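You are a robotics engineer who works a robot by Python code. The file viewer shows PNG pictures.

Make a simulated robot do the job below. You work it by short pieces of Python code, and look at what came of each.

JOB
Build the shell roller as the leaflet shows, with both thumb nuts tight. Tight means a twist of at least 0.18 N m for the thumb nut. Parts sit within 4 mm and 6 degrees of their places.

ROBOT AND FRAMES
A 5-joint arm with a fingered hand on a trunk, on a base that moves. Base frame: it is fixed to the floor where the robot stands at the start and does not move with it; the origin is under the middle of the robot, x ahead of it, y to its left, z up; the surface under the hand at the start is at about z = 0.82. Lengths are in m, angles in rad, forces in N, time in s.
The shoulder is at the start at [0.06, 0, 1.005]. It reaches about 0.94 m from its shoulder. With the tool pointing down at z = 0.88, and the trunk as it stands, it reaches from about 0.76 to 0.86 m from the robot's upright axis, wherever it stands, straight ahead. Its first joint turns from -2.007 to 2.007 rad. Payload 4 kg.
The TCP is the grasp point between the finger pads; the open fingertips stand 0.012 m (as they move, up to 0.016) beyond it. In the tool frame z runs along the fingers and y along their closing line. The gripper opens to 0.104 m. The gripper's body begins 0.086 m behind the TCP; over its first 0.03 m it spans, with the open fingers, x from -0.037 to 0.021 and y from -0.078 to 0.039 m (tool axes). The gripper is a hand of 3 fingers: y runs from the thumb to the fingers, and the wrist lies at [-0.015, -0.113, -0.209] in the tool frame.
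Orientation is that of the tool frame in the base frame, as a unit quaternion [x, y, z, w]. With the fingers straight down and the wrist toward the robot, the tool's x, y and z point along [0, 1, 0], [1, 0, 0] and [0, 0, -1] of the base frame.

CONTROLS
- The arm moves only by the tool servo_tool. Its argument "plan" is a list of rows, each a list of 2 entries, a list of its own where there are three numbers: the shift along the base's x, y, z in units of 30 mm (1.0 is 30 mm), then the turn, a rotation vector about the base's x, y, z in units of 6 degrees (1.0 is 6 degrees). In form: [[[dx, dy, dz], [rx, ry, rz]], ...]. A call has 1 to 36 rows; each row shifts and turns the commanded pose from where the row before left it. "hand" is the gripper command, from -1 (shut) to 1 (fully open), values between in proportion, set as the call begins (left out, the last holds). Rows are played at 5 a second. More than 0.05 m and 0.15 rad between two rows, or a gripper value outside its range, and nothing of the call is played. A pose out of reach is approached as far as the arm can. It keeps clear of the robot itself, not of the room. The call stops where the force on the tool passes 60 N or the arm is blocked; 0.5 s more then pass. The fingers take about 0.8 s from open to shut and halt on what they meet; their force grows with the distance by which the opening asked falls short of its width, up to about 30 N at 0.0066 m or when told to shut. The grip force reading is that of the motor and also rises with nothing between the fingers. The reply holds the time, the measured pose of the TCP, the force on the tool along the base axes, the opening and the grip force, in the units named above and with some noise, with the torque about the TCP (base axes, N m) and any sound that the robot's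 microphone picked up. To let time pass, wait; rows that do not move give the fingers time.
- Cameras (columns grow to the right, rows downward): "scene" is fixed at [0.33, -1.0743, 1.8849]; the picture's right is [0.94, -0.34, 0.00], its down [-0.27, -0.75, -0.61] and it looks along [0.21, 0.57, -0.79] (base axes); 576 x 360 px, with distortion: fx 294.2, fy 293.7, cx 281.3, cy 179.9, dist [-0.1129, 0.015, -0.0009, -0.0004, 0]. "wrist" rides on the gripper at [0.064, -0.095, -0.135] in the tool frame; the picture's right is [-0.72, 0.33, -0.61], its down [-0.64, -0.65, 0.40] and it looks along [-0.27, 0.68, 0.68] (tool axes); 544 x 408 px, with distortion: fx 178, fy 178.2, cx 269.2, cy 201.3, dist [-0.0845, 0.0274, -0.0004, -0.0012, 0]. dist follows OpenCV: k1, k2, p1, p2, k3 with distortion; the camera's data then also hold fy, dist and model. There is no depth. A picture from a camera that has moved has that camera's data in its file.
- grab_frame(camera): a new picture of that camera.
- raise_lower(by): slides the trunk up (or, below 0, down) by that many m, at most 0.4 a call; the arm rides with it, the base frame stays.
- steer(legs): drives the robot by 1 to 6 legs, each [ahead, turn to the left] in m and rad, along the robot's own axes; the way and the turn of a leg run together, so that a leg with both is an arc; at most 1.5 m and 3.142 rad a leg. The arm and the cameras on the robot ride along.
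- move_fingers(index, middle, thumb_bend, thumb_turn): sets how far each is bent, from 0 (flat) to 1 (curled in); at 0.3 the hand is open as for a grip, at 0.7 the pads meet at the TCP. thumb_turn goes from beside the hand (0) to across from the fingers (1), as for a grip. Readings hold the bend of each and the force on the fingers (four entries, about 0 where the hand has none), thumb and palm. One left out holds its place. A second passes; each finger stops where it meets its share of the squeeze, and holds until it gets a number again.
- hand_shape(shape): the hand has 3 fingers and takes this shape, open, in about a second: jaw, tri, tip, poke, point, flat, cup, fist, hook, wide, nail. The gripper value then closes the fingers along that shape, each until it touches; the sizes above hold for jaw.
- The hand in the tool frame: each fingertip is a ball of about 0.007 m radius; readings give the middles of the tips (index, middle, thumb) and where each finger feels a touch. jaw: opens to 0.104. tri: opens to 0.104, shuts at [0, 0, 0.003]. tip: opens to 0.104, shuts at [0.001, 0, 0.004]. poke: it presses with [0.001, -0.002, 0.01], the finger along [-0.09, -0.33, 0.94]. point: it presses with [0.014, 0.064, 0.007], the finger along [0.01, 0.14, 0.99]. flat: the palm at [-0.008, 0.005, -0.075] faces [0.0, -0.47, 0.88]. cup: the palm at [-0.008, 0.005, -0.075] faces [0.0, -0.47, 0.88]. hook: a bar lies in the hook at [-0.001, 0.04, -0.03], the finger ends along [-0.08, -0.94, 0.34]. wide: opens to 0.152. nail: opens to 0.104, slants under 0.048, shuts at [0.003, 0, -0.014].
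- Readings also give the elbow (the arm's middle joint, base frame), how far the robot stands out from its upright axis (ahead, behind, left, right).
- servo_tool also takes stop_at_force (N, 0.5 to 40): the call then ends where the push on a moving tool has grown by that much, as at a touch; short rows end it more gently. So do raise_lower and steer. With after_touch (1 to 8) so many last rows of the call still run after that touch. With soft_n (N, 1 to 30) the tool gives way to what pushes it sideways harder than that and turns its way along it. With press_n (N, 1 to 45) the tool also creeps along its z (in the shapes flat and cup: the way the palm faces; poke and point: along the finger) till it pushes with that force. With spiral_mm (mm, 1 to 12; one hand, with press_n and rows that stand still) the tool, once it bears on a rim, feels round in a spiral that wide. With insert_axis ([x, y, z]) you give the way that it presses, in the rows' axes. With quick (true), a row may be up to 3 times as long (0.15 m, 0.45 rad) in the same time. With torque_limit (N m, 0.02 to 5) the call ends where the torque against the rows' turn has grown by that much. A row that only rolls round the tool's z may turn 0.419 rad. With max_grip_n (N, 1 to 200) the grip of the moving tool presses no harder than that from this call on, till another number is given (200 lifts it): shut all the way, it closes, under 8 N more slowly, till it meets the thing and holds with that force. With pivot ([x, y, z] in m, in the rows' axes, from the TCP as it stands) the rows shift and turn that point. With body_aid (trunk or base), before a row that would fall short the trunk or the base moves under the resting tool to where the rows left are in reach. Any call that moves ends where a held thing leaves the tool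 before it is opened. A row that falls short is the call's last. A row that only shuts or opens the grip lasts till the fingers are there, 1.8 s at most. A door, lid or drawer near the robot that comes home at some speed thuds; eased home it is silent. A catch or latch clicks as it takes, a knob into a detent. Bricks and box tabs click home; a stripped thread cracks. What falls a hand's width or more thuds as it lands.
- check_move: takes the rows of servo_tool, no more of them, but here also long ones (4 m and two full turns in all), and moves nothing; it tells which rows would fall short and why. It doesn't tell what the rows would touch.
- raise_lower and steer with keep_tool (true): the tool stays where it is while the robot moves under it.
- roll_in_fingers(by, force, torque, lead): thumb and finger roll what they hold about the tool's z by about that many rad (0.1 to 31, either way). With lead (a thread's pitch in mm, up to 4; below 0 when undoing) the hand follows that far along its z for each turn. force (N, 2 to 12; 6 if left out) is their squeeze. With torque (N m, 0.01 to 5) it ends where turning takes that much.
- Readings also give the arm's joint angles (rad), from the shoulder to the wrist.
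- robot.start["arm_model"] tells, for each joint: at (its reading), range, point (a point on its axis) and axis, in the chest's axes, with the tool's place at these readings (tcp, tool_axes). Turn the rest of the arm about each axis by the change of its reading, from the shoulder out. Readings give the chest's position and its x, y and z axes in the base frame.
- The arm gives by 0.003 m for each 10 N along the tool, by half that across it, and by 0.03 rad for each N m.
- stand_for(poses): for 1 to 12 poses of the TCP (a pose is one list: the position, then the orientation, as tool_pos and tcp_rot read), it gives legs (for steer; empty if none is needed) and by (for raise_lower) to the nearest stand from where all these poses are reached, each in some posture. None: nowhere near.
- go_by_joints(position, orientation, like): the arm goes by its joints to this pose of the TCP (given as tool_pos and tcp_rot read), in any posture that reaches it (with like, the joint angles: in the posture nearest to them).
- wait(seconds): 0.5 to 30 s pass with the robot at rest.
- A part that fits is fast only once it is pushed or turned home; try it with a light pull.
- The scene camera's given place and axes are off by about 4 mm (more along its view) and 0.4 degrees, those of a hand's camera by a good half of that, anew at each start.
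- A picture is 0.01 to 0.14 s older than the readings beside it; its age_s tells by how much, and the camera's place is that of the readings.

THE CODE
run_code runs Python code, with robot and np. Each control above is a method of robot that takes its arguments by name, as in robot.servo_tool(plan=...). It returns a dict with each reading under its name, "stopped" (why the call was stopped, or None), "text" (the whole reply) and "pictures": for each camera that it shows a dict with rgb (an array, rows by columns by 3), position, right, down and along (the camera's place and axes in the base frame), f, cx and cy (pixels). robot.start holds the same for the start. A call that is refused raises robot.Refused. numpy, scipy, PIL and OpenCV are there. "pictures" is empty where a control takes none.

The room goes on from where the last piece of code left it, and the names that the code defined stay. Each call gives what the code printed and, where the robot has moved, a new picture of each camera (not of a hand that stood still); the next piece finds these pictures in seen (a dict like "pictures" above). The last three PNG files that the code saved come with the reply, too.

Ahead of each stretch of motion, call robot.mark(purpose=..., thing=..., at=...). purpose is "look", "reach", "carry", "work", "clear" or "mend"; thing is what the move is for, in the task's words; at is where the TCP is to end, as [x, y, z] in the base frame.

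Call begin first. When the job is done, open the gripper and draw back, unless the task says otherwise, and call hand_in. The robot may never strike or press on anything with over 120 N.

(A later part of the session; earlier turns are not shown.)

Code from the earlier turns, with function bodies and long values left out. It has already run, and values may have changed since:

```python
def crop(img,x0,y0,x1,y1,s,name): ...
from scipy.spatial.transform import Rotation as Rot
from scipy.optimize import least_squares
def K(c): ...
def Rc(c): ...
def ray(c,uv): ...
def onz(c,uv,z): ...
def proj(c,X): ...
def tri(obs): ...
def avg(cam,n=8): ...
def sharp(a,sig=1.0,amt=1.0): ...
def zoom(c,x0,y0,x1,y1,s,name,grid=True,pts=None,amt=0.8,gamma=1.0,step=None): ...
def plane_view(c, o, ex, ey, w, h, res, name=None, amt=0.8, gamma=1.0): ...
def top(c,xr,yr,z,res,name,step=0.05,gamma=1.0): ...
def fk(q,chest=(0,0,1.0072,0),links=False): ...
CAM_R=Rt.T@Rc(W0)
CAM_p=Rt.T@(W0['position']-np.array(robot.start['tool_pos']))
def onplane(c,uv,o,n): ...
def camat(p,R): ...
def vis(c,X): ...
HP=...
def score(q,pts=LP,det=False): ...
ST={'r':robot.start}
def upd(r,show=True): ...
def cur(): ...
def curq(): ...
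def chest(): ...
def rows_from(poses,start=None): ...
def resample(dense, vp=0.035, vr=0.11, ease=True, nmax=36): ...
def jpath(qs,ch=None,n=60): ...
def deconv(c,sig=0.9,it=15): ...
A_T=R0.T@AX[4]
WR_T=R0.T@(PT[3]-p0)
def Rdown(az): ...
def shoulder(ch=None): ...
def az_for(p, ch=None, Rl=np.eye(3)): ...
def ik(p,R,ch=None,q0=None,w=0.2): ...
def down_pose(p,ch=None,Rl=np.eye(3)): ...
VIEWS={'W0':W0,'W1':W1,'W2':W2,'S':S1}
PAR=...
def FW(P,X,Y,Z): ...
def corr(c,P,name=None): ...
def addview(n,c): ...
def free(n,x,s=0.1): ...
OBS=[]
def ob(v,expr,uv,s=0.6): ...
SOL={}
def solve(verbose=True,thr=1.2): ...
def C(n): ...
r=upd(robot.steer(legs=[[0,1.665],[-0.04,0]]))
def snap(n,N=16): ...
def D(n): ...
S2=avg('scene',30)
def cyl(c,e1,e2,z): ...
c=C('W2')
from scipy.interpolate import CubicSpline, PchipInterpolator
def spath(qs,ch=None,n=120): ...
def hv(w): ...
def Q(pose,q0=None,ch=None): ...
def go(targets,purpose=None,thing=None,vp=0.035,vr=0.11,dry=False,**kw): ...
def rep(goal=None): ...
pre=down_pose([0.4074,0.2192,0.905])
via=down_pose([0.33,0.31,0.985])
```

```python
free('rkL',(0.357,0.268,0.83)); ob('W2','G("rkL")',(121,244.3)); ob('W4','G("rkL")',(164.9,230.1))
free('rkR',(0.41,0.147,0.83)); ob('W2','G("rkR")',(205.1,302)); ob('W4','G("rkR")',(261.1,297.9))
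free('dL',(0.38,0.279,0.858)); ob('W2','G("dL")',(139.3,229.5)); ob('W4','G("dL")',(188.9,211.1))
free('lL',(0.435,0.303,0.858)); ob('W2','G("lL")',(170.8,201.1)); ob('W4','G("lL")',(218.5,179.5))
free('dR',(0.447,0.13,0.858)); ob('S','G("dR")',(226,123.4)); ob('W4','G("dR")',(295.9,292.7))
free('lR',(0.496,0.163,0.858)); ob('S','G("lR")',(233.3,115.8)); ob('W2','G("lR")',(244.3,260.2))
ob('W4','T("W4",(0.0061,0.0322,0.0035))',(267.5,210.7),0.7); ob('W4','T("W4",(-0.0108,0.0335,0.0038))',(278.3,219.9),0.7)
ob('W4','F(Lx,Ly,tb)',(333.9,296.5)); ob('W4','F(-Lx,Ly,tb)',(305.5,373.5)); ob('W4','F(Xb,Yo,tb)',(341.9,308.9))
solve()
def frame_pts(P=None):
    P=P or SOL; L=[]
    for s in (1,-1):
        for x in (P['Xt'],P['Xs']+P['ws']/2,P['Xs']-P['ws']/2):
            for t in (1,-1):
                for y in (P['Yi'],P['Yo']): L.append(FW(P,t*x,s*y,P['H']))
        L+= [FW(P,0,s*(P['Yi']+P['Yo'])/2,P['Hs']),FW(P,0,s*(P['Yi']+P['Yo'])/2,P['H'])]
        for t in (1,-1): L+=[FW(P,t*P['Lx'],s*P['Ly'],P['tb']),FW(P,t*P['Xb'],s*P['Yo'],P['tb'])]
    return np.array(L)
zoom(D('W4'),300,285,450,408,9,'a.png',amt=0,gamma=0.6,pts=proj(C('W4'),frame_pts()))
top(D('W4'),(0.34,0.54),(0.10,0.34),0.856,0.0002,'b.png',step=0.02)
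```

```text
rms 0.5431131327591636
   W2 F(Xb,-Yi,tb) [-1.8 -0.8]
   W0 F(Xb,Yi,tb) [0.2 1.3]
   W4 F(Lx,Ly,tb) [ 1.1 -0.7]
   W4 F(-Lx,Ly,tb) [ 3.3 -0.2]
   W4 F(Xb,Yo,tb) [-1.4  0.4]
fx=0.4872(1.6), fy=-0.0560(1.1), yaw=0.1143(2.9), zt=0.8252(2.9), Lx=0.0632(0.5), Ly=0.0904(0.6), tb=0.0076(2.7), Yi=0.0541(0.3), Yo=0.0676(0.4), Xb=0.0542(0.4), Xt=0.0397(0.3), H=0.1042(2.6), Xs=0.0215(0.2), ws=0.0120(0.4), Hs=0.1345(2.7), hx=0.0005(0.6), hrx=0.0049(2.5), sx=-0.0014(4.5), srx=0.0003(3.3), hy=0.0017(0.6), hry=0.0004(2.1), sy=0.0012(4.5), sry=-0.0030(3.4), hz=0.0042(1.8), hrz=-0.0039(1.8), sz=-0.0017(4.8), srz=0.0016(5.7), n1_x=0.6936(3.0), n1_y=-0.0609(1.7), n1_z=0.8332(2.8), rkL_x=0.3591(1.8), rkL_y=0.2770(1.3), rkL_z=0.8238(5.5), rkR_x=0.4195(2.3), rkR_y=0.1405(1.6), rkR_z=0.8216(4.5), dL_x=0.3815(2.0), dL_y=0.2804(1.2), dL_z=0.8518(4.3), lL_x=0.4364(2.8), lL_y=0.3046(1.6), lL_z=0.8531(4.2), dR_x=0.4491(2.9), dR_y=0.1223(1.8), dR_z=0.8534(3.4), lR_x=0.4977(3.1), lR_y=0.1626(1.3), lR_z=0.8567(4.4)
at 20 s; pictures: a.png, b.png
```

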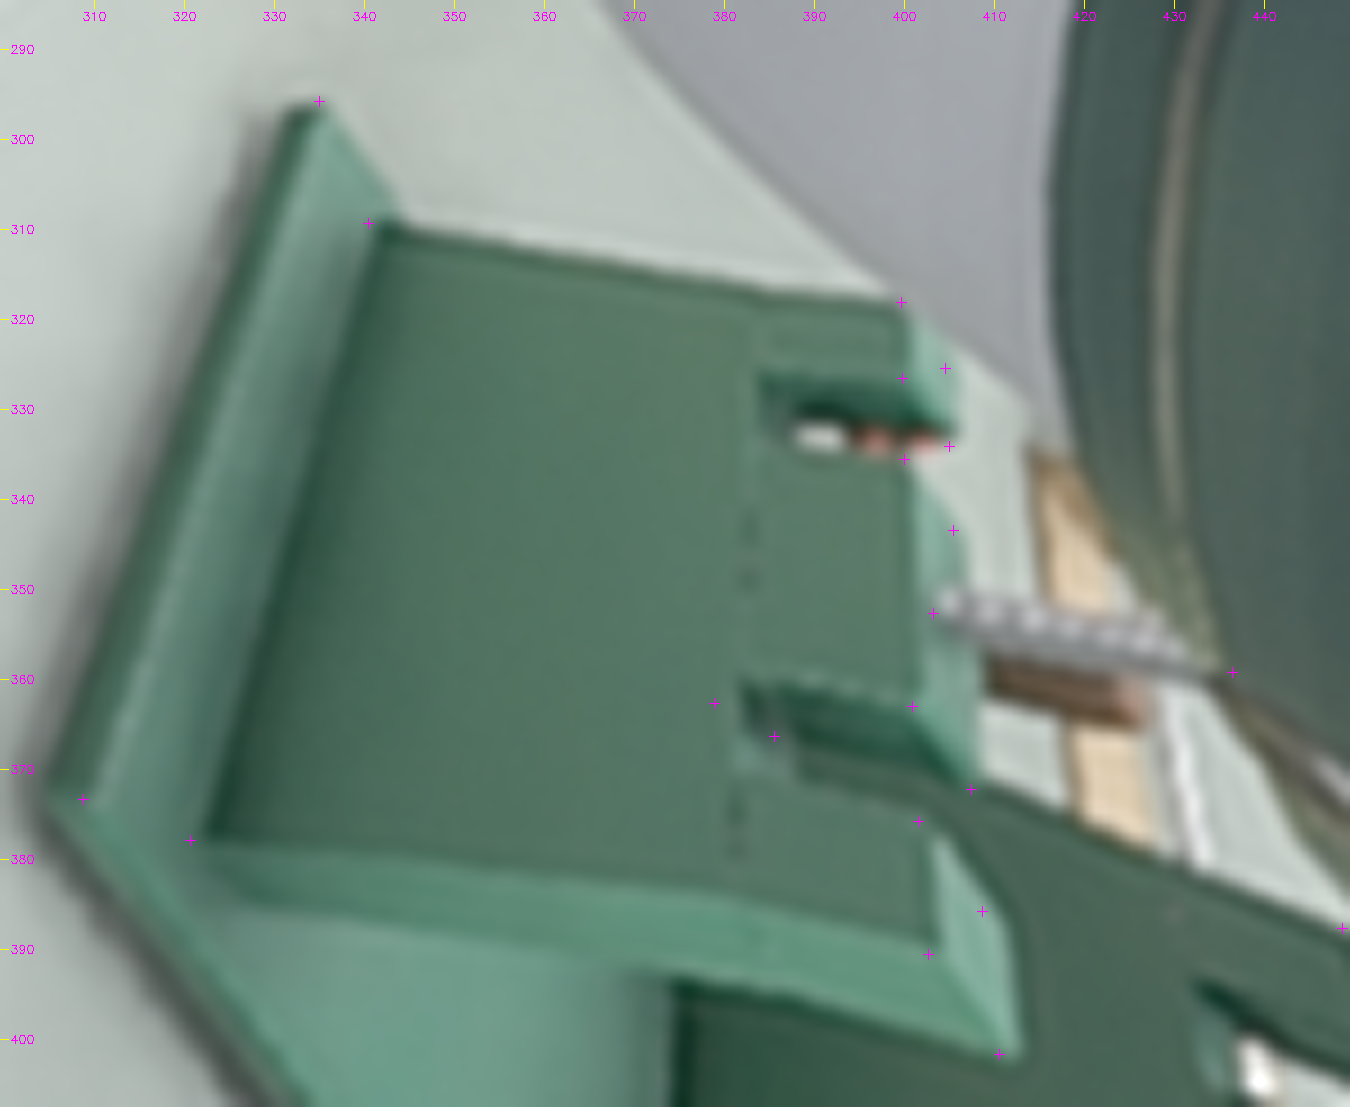

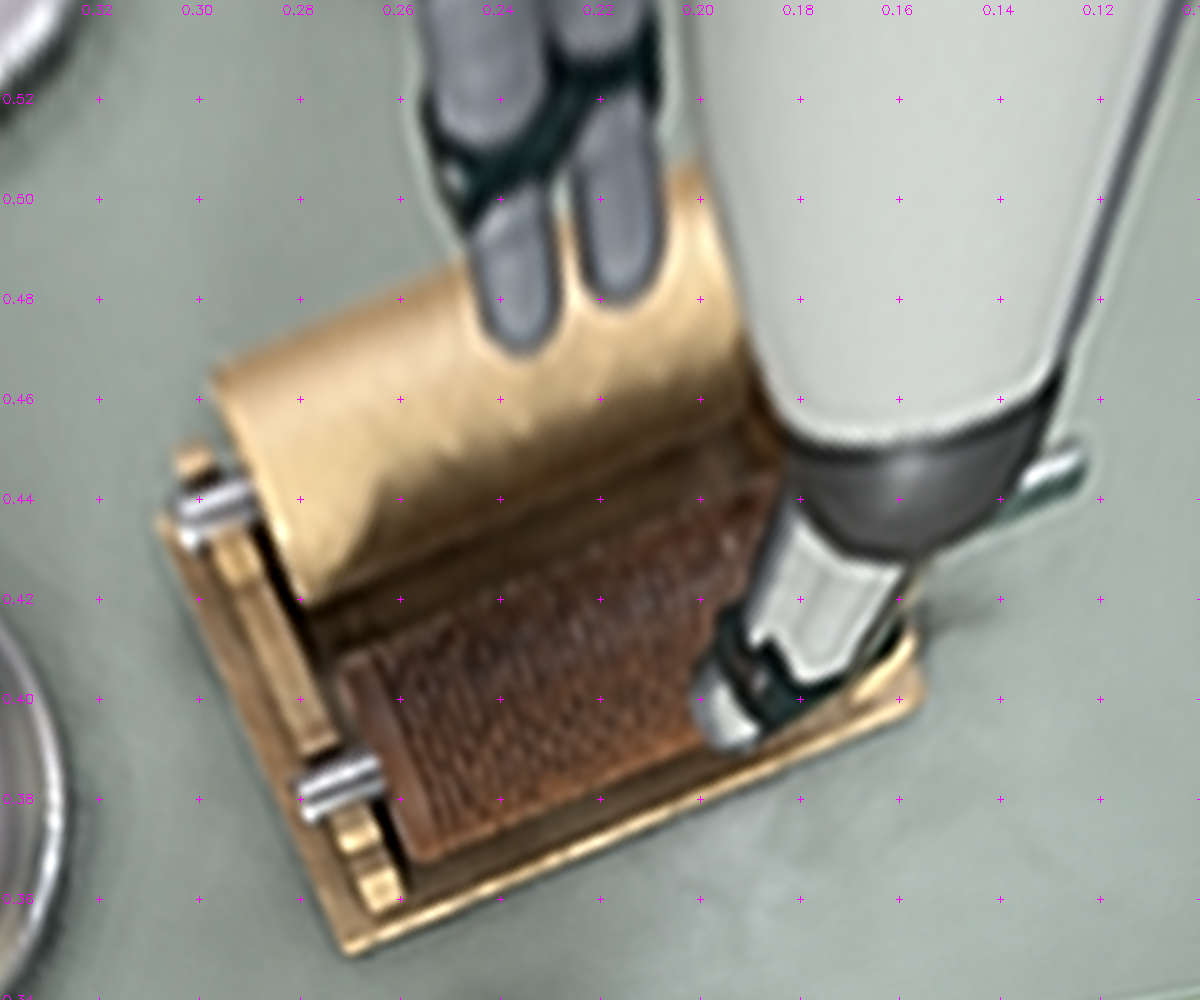

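```python
def setob(v,e,uv,s=0.6):
    global OBS
    OBS[:]=[o for o in OBS if not(o[0]==v and o[1]==e)]; ob(v,e,uv,s)
PAR['Hb']=(0.085,0.02)
for e,uv in [('F(-Lx,Ly,tb)',(309.7,374.7)),('F(Lx,Ly,tb)',(335.3,295.6)),('F(-Xb,Yo,tb)',(322.1,377.6)),('F(Xt,Yo,H)',(400.1,318.4)),('F(Xs+ws/2,Yo,H)',(400.6,326.5)),('F(Xs-ws/2,Yo,H)',(400.9,335.8)),('F(-Xs+ws/2,Yo,H)',(401.9,362.5)),('F(-Xs-ws/2,Yo,H)',(402.8,375.8)),('F(-Xt,Yo,H)',(403.7,389.5)),('F(-Xt,Yi,H)',(413,402.3)),('F(-Xs+ws/2,Yi,H)',(408.2,372.5)),('F(0,(Yi+Yo)/2,H)',(404.5,351.7)),('F(-Xs+ws/2,Yo,Hb)',(381.7,360.6)),('F(Xs+ws/2,Yo,Hb)',(383.6,325.8))]: setob('W4',e,uv)
OBS[:]=[o for o in OBS if not(o[0]=='W2' and o[1] in('F(Lx,Ly,tb)','F(-Lx,Ly,tb)'))]
solve()
def G(n): return np.array([SOL[n+'_'+k] for k in 'xyz'])
def line(goal,step=0.012,start=None):
    p,R=start or cur(); P,Rg=goal; n=max(1,int(np.ceil(max(np.linalg.norm(P-p)/step,Rot.from_matrix(Rg@R.T).magnitude()/0.1))))
    rv=Rot.from_matrix(Rg@R.T).as_rotvec()
    return [(p+(P-p)*t,Rot.from_rotvec(rv*t).as_matrix()@R) for t in np.arange(1,n+1)/n]
def mv(goal,purpose=None,thing=None,step=0.012,still=0,**kw):
    goals=goal if isinstance(goal,list) else [goal]; poses=[]; s=cur()
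    for g in goals: poses+=line(g,step,s); s=g
    if purpose: robot.mark(purpose=purpose,thing=thing,at=list(map(float,goals[-1][0])))
    r=upd(robot.servo_tool(plan=rows_from(poses)+[Z]*still,**kw),False); rep(goals[-1]); return r
Z=[[0,0,0],[0,0,0]]
def grip(w,n=1,**kw):
    r=upd(robot.servo_tool(plan=[Z]*n,hand=-1 if w is None else hv(w),**kw),False); rep(); print(r['fingertips'],r['finger forces']); return r
d=G('dR')-G('dL'); d[2]=0; d/=np.linalg.norm(d); cD=G('dL')+d*0.068; cD[2]=0.8555; print(cD,np.degrees(np.arctan2(d[0],-d[1])))
r=mv(down_pose(cD),'reach','dark roller',hand=hv(0.046),stop_at_force=6)
if not r['stopped']:
    grip(None,max_grip_n=20)
snap('W5'); zoom(D('W5'),150,130,350,330,6,'a.png',amt=0)
```

```text
rms 0.43659007942334316
   W2 F(Xb,-Yi,tb) [-1.4 -0.7]
   W4 F(-Xt,Yi,H) [-1.2 -0.5]
   W4 F(-Xs+ws/2,Yo,Hb) [ 0.1 -1.9]
fx=0.4862(1.4), fy=-0.0553(1.0), yaw=0.1145(2.8), zt=0.8265(2.8), Lx=0.0636(0.5), Ly=0.0893(0.6), tb=0.0093(2.6), Yi=0.0538(0.2), Yo=0.0674(0.3), Xb=0.0539(0.4), Xt=0.0395(0.3), H=0.1045(2.6), Xs=0.0214(0.2), ws=0.0118(0.3), Hs=0.1347(2.6), hx=0.0005(0.6), hrx=0.0048(2.3), sx=-0.0016(4.5), srx=0.0011(3.3), hy=0.0017(0.6), hry=0.0000(1.9), sy=0.0008(4.5), sry=-0.0040(3.4), hz=0.0032(1.6), hrz=-0.0037(1.7), sz=-0.0016(4.8), srz=0.0014(5.7), n1_x=0.6919(2.8), n1_y=-0.0601(1.6), n1_z=0.8350(2.6), rkL_x=0.3585(1.8), rkL_y=0.2772(1.2), rkL_z=0.8232(5.4), rkR_x=0.4192(2.3), rkR_y=0.1400(1.6), rkR_z=0.8208(4.5), dL_x=0.3810(2.0), dL_y=0.2806(1.2), dL_z=0.8515(4.2), lL_x=0.4361(2.7), lL_y=0.3049(1.5), lL_z=0.8529(4.1), dR_x=0.4473(2.7), dR_y=0.1230(1.8), dR_z=0.8549(3.3), lR_x=0.4961(2.9), lR_y=0.1628(1.2), lR_z=0.8590(4.2), Hb=0.0832(2.6)
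[0.4074 0.2179 0.8555] 22.83636579611946
t 22.4 stop=None p=[0.406  0.2176 0.8551] F=[-0.3, 0.9, 1.5] T=[0.03, -0.05, 0.03] w=0.0458 g=0.2 err mm [-1.4 -0.3 -0.4] deg [-0.1  0.1  0.1]
   > touch: [[0.0062, 0.0236, 0.004], [-0.0104, 0.0494, -0.0032], -]
t 24.5 stop=None p=[0.406  0.2175 0.8547] F=[1.5, 0.8, 0.1] T=[0.05, -0.04, 0.06] w=0.0351 g=20.0
   > mean force: [0.17, 0.55, 0.43]
   > touch: [[0.0062, 0.0245, 0.0038], [-0.0114, 0.0235, 0.0039], [0.0001, -0.0155, 0.0033]]
[[0.0061, 0.0274, 0.0032], [-0.0115, 0.0291, 0.0039], [-0.0007, -0.0203, 0.0024]] [11.2, 7.0, 0.1, 0.0, 17.3, 0.0]
at 24 s; pictures: scene, wrist, a.png
```

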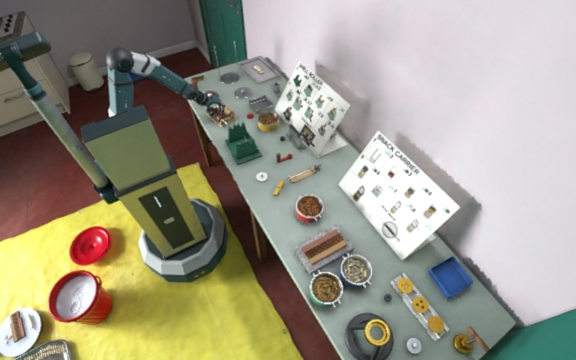

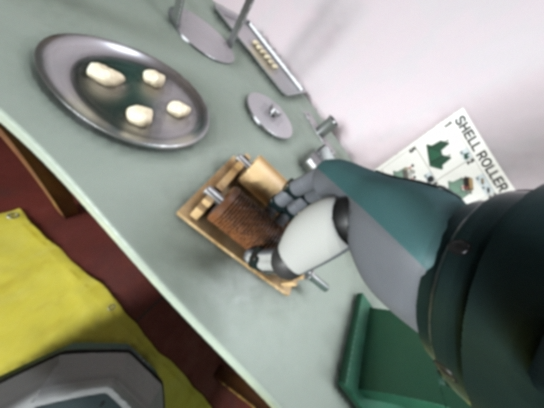

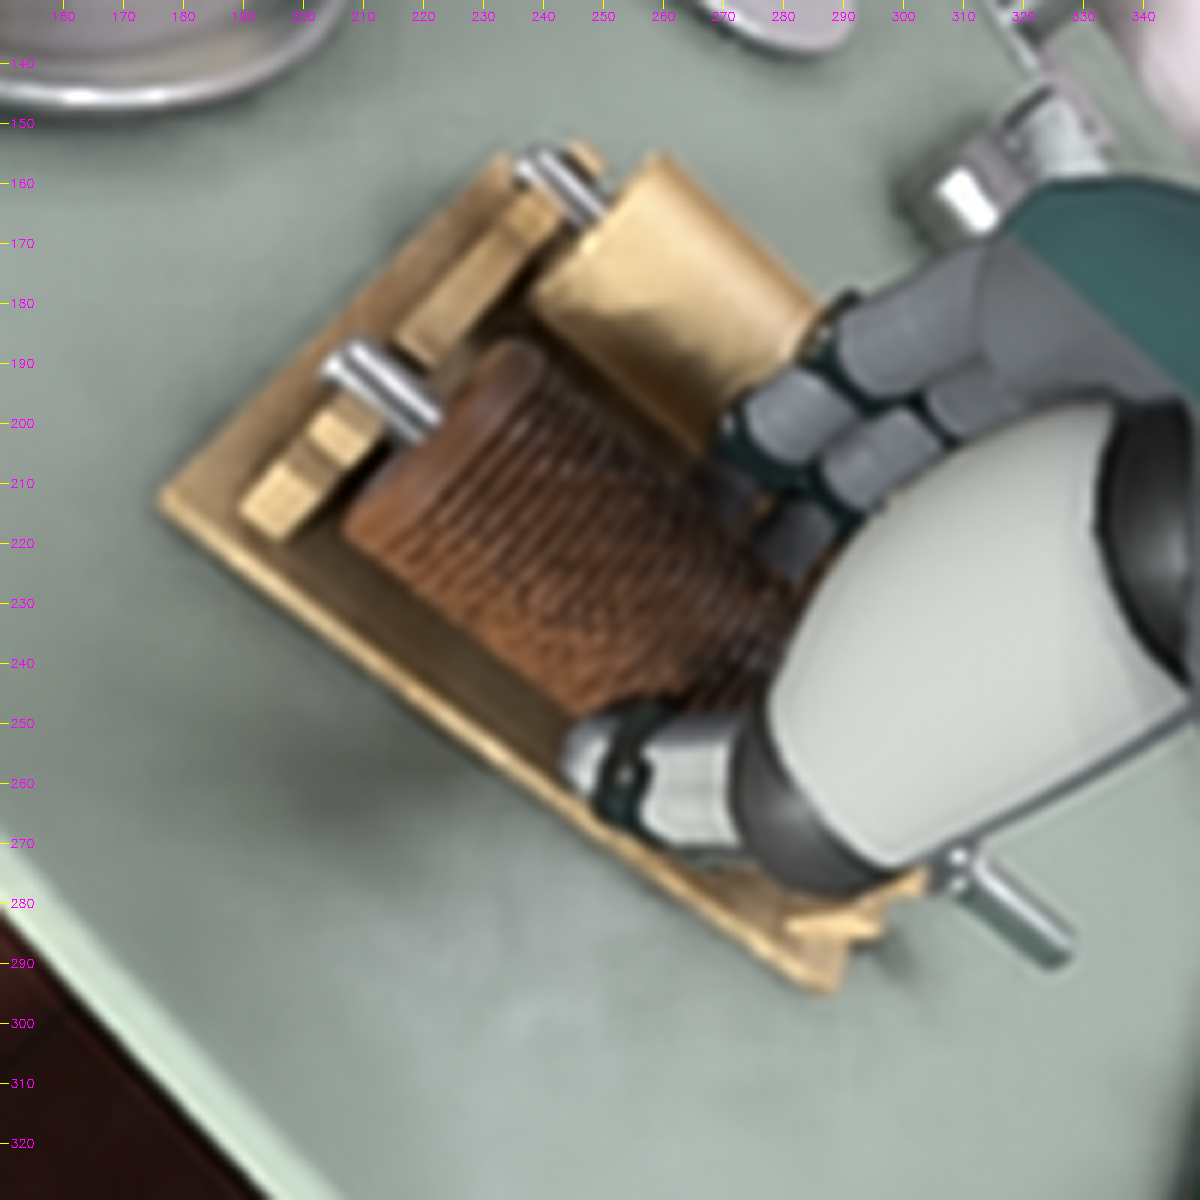

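```python
p,R=cur(); pD0=p.copy()
up=down_pose(p+[0,0,0.03]); up2=down_pose([p[0]+0.03,p[1]+0.012,1.0])
go([up,up2],'carry','dark roller',vp=0.025)
print(ST['r']['fingertips'],ST['r'].get('touch'))
snap('W6',30)
zoom(D('W5'),285,255,345,305,16,'a.png',amt=0,step=5); zoom(D('W6'),285,255,345,305,16,'b.png',amt=0,step=5); zoom(D('W6'),150,130,380,400,5,'c.png',amt=0)
```

```text
t 26.6 stop=None p=[0.4363 0.2287 1.0017] F=[0.5, -0.4, -1.7] T=[0.0, 0.03, 0.02] w=0.0347 g=20.0 err mm [ 0.3 -0.8  1.7] deg [-0.2 -0.   0.2]
   > touch: [[0.0061, 0.0247, 0.004], [-0.0109, 0.0247, 0.0036], [-0.0003, -0.0147, 0.0022]]
[[0.0061, 0.0274, 0.0032], [-0.0111, 0.0274, 0.0037], [-0.0007, -0.0203, 0.0024]] [[0.0061, 0.0247, 0.004], [-0.0109, 0.0247, 0.0036], [-0.0003, -0.0147, 0.0022]]
at 27 s; pictures: scene, wrist, a.png, b.png, c.png
```

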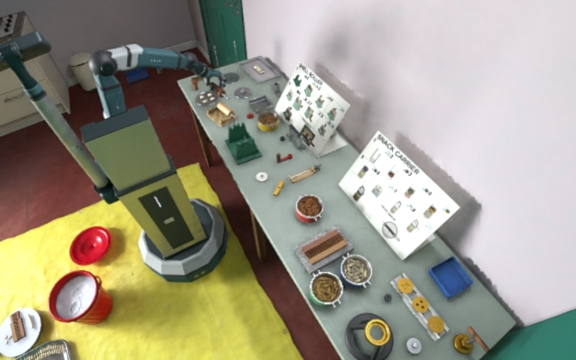

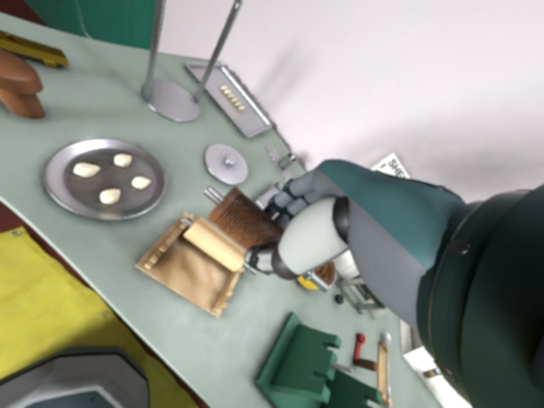

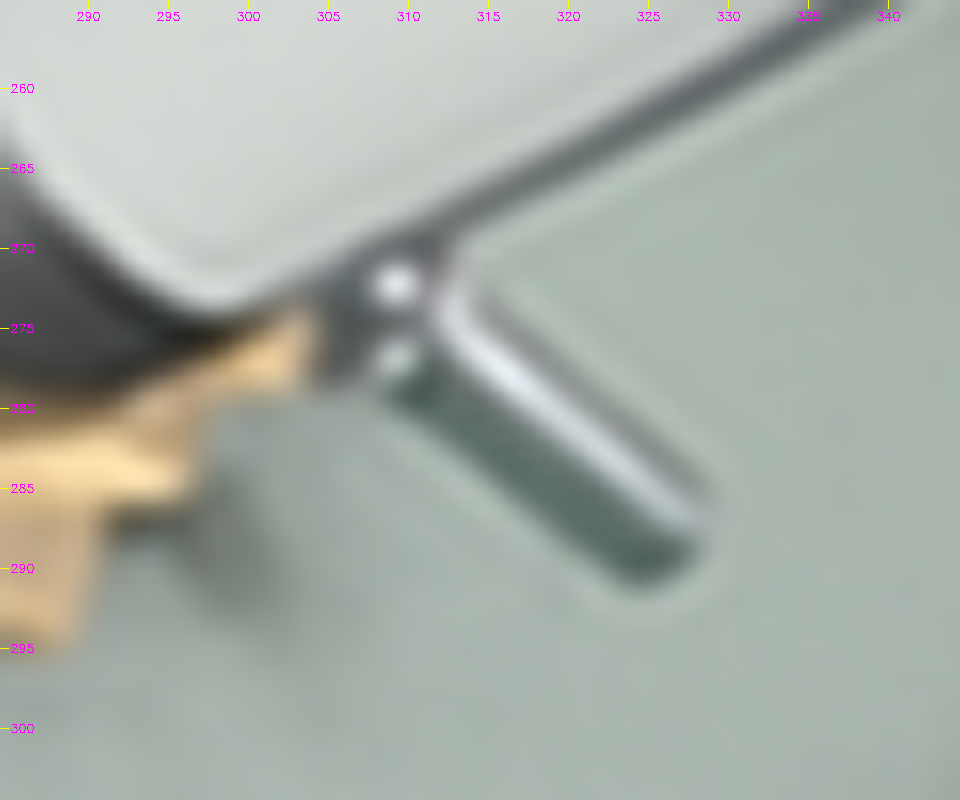

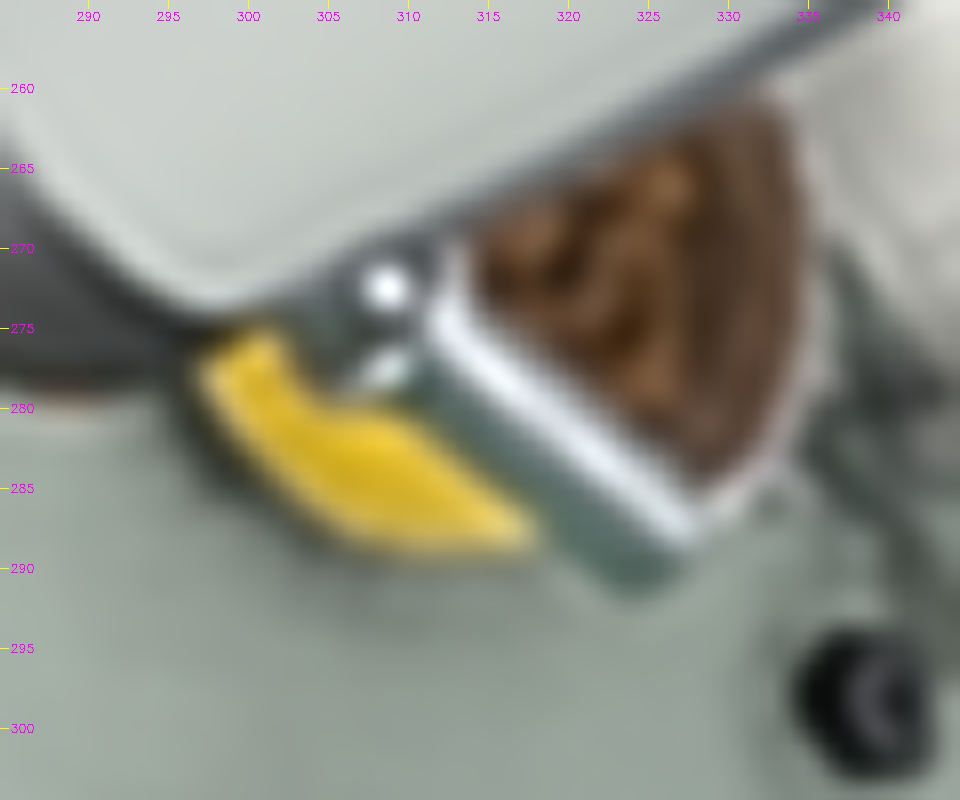

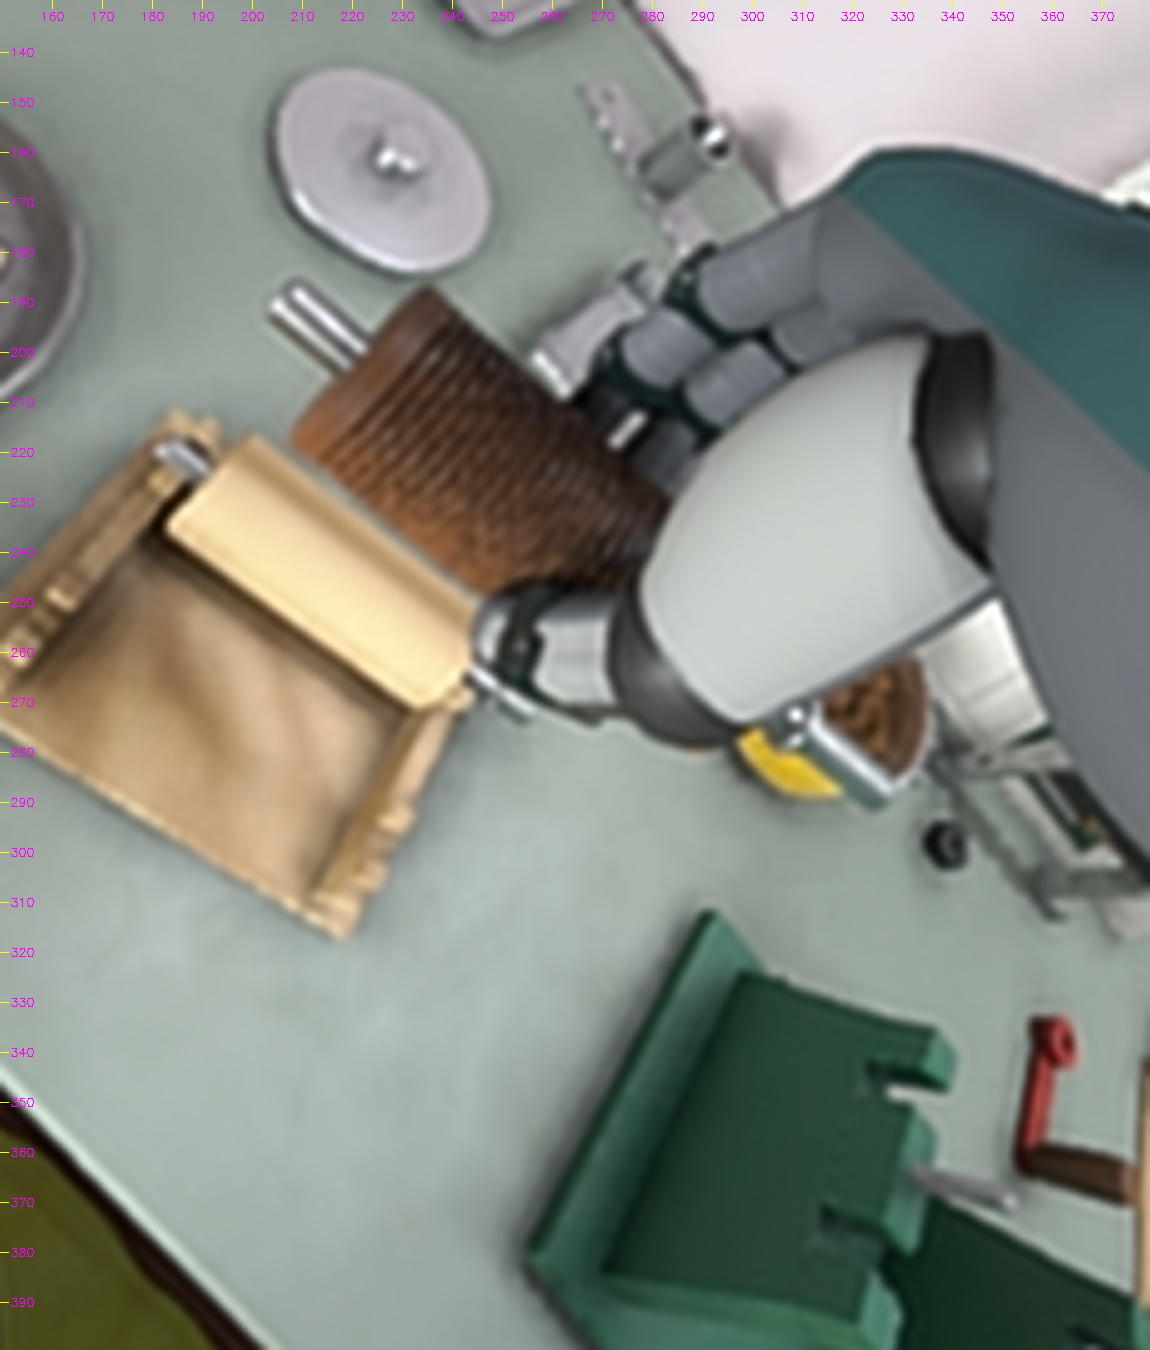

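```python
EXTRA=[]
def ex_(expr,s): EXTRA.append((expr,compile(expr,'e','eval'),s))
def solve(show=None,thr=1.3):
    used=set(o[0] for o in OBS)
    ks=[k for k in PAR if not (k[0]=='W' and k.rstrip('rxyz') not in used)]
    m=np.array([PAR[k][0] for k in ks],float); s=np.array([PAR[k][1] for k in ks],float)
    x0=(np.array([SOL.get(k,PAR[k][0]) for k in ks])-m)/s
    idx={v:[i for i,o in enumerate(OBS) if o[0]==v] for v in used}; UV=np.array([o[3] for o in OBS]); SG=np.array([o[4] for o in OBS])[:,None]
    def res(x,det=False):
        P=dict(zip(ks,m+x*s)); env=dict(P); env['F']=lambda X,Y,Z:FW(P,X,Y,Z); env['G']=lambda n:np.array([P[n+'_'+k] for k in 'xyz']); env['np']=np
        env['T']=lambda v,a:VIEWS[v]['tp']+VIEWS[v]['tR']@np.array(a); env['Ti']=lambda v,a:VIEWS[v]['tR'].T@(np.array(a)-VIEWS[v]['tp'])
        out=np.zeros((len(OBS),2))
        for v,ii in idx.items(): out[ii]=proj(corr(VIEWS[v],P,v),[eval(OBS[i][2],env) for i in ii])
        out-=UV; ee=np.array([eval(e[1],env)/e[2] for e in EXTRA])
        if det: return out,ee
        o=(out/SG).ravel(); o=np.sign(o)*np.sqrt(2*4*(np.sqrt(1+o*o/4)-1))
        return np.r_[o,ee,x]
    r=least_squares(res,x0,ftol=1e-5); SOL.update(zip(ks,m+r.x*s)); sd=np.sqrt(np.diag(np.linalg.inv(r.jac.T@r.jac)))*s
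    e,ee=res(r.x,True); print('rms %.2f'%np.sqrt((e**2).mean()),'extra',ee.round(1))
    for o,x in zip(OBS,e):
        if np.linalg.norm(x)>thr: print('  ',o[0],o[1],x.round(1))
    base=('fx','fy','yaw','zt','H','Hs','Hb','Xs','Yi','Yo','hx','hy','hz','hrx','hry','hrz')
    print(', '.join('%s=%.4f(%.1f)'%(k,SOL[k],1000*d) for k,d in zip(ks,sd) if k in base or (show and k.startswith(tuple(show)))))
ob('W5','G("rkL")',(175.8,212)); ob('W5','G("rkR")',(287.5,294.8)); ob('W5','G("dL")',(206,188)); ob('W5','G("lL")',(238,155.5)); ob('W5','G("dR")',(326.4,289.2))
ob('W6','G("n1")',(340,298)); ob('W6','G("lL")',(182.3,218.5)); ob('W6','G("rkR")',(218.5,317.3)); ob('W6','F(0,(Yi+Yo)/2,Hs)',(352,370)); ob('W6','F(0,(Yi+Yo)/2,H)',(332.5,363.5))
ex_('Ti("W5",G("dL")*0.6+G("dR")*0.4)[1]-0.0044',0.0006); ex_('dL_z-dR_z',0.0005); ex_('lL_z-dL_z',0.0005); ex_('lR_z-dL_z',0.0005)
solve(['d','l','rk','n1'])
def tocam(n):
    c=C(n); v=VIEWS[n]; d=dict(c); R=v['tR'].T@Rc(c); d.update(position=v['tR'].T@(c['position']-v['tp']),right=R[:,0],down=R[:,1],along=R[:,2]); return d
ct=tocam('W6'); v=VIEWS['W5']
aL=v['tR'].T@(G('dL')-v['tp']); aR=v['tR'].T@(G('dR')-v['tp']); print('in tool W5',aL,aR)
print('W6 on z',onz(ct,[[206.5,188.3],[326.2,289.7],[221.3,201.5],[307,272]],aL[2]))
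def circ(c0,ax,r,n=24):
    ax=np.array(ax,float); ax/=np.linalg.norm(ax); a=np.cross(ax,[0.3,0.5,0.81]); a/=np.linalg.norm(a); b=np.cross(ax,a); t=np.linspace(0,2*np.pi,n,endpoint=False)
    return np.array(c0)+r*(np.cos(t)[:,None]*a+np.sin(t)[:,None]*b)
dd=(aR-aL)/np.linalg.norm(aR-aL)
pts=np.r_[circ(aL,dd,0.0045,10),circ(aL+dd*0.016,dd,0.02),circ(aR,dd,0.004,8),circ(aL+dd*0.122,dd,0.02)]
zoom(D('W6'),190,170,340,300,9,'a.png',amt=0,pts=proj(ct,pts))
```

```text
rms 0.45 extra [-0.5  0.2  0.1  0.2]
   W2 F(Xb,-Yi,tb) [-1.3 -0.6]
   W4 F(-Xs+ws/2,Yo,Hb) [ 0.1 -1.9]
fx=0.4885(0.9), fy=-0.0568(0.8), yaw=0.1119(2.6), zt=0.8238(2.6), Yi=0.0541(0.2), Yo=0.0678(0.3), H=0.1043(2.6), Xs=0.0216(0.2), Hs=0.1349(2.6), hx=0.0005(0.5), hrx=0.0040(2.2), hy=0.0016(0.6), hry=0.0002(1.8), hz=0.0058(1.0), hrz=-0.0011(1.4), n1_x=0.6958(2.0), n1_y=-0.0619(1.4), n1_z=0.8310(1.9), rkL_x=0.3606(1.2), rkL_y=0.2779(0.9), rkL_z=0.8216(3.4), rkR_x=0.4207(1.3), rkR_y=0.1405(1.1), rkR_z=0.8199(2.4), dL_x=0.3833(0.7), dL_y=0.2812(0.6), dL_z=0.8497(1.2), lL_x=0.4399(1.0), lL_y=0.3055(0.7), lL_z=0.8498(1.2), dR_x=0.4510(1.0), dR_y=0.1215(1.1), dR_z=0.8496(1.2), lR_x=0.5023(1.4), lR_y=0.1618(1.2), lR_z=0.8498(1.3), Hb=0.0830(2.6)
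in tool W5 [0.0676 0.0053 0.0049] [-0.1058  0.0023  0.0048]
W6 on z [[ 0.068   0.0051  0.0049]
 [-0.1038  0.0005  0.0049]
 [ 0.0505  0.0043  0.0049]
 [-0.0686  0.0033  0.0049]]
at 27 s; pictures: a.png
```

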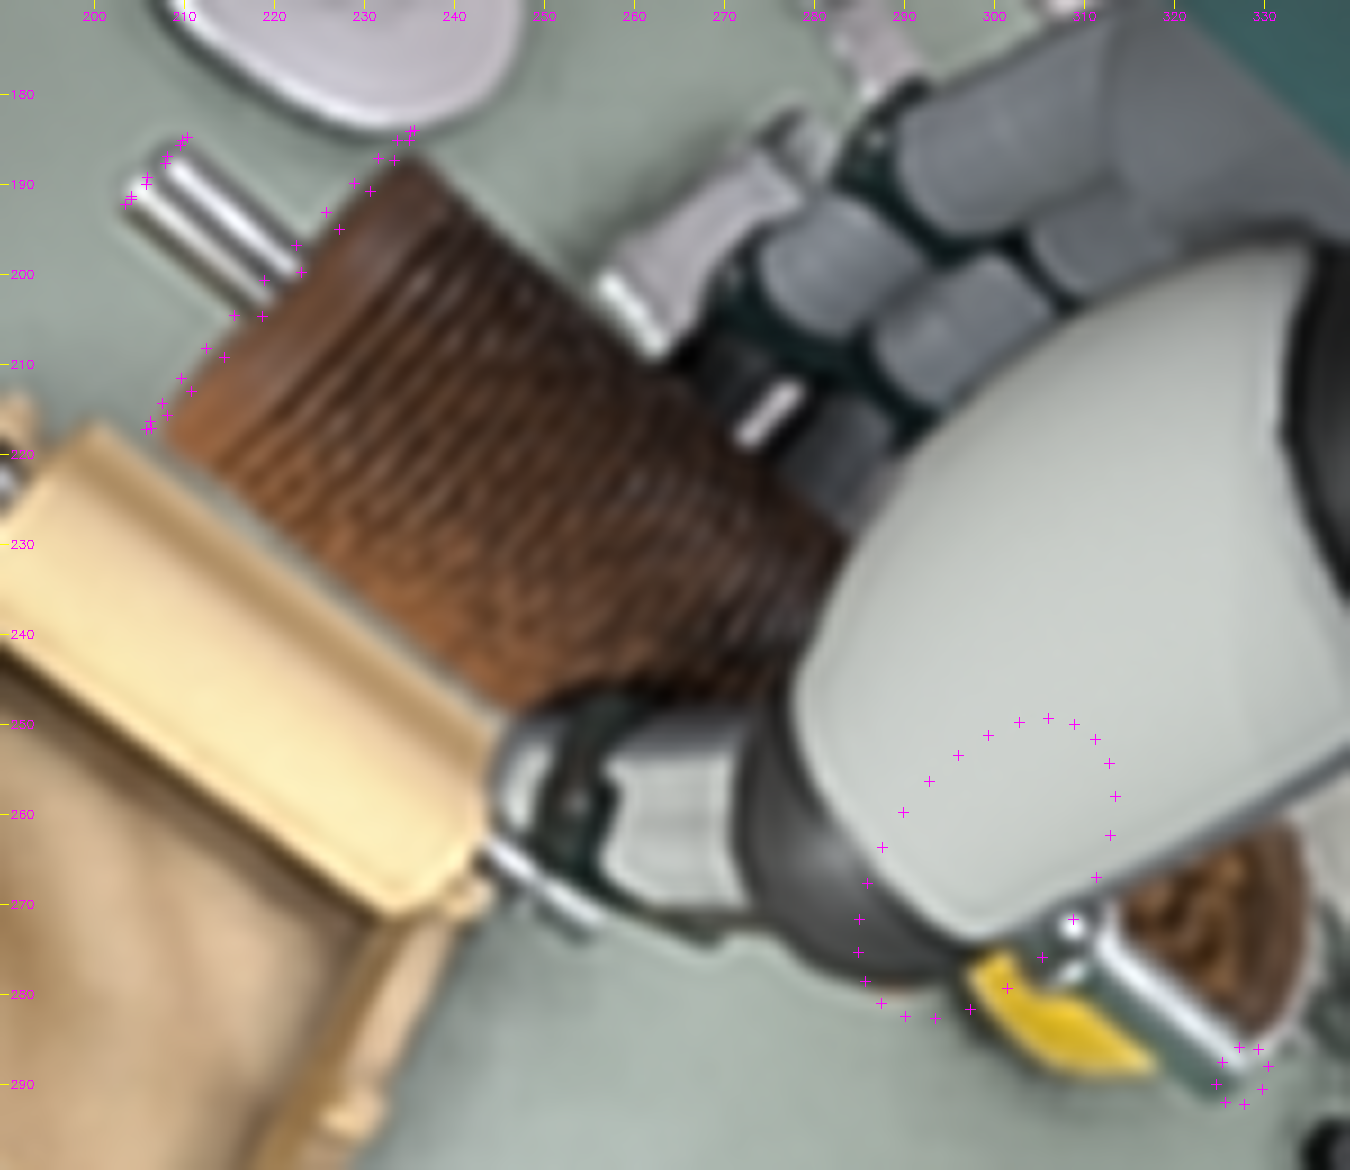

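```python
def ch_after(s,ch=None,dz=0):
    ch=(chest() if ch is None else ch).copy(); ch[0]+=s*np.cos(ch[3]); ch[1]+=s*np.sin(ch[3]); ch[2]+=dz; return ch
def drive_for(p,R):
    # distance along the heading that puts the first joint in the plane of the roll axis
    w=np.array(p)+R@WR_T; a=R@A_T; n=np.array([-a[1],a[0],0]); ch=chest(); h=np.array([np.cos(ch[3]),np.sin(ch[3]),0])
    return float(((w-shoulder())@n)/(h@n))
def drive(s,purpose,thing,at=None):
    p,R=cur(); ch=chest(); at=p+s*np.array([np.cos(ch[3]),np.sin(ch[3]),0]) if at is None else at
    robot.mark(purpose=purpose,thing=thing,at=list(map(float,at)))
    r=upd(robot.steer(legs=[[float(s),0]]),False); rep(); print('chest',chest()); return r
def Fw(X,Y,z): 
    p=FW(SOL,X,Y,0); p[2]=z; return p
pts=np.r_[circ(aL+dd*0.137,dd,0.007,12),circ(aL+dd*0.140,dd,0.007,12),circ(aL+dd*0.117,dd,0.0185,30)]
zoom(D('W6'),275,250,335,300,16,'b.png',amt=0,pts=proj(ct,pts),step=5)
print(aL+dd*0.137)
Rg=Rdown(SOL['yaw']+np.radians(1.1)); pg=Fw(-SOL['Xs'],-0.0012,0.965)-Rg[:,1]*0.0042
s=drive_for(pg,Rg); print(pg,s)
drive(s,'carry','dark roller')
print('az now',np.degrees(az_for(pg)),'want',np.degrees(SOL['yaw'])+1.1)
snap('W7')
pg[2]=0.985
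go([down_pose(pg+[0,0.02,0.012]),down_pose(pg)],'carry','dark roller')
snap('W8'); zoom(D('W8'),130,130,400,400,5,'a.png',amt=0,pts=proj(C('W8'),frame_pts()),gamma=0.7)
zoom(D('W7'),200,200,440,408,6,'c.png',amt=0,pts=proj(C('W7'),frame_pts()),gamma=0.7)
```

```text
[-0.0694  0.0029  0.0048]
[ 0.463  -0.0609  0.965 ] -0.15633636436129947
t 28.1 stop=None p=[0.4641 0.0779 1.0014] F=[-0.3, 0.9, -0.9] T=[0.0, 0.0, 0.03] w=0.0347 g=20.1
   > touch: [[0.0057, 0.0245, 0.0038], [-0.0104, 0.0241, 0.0046], [0.0003, -0.0145, 0.003]]
chest [ 0.0364 -0.1918  1.0073  1.759 ]
az now 7.38521453571672 want 7.51419765809314
t 29.8 stop=None p=[ 0.4617 -0.0637  0.9845] F=[-0.5, 0.9, -1.8] T=[0.01, -0.02, -0.01] w=0.0347 g=20.0 err mm [-1.3 -2.8 -0.5] deg [ 0.1  0.1 -0.3]
   > touch: [[0.0059, 0.0238, 0.0047], [-0.0113, 0.0243, 0.0039], [-0.0002, -0.0145, 0.0028]]
at 30 s; pictures: scene, wrist, b.png, a.png, c.png
```

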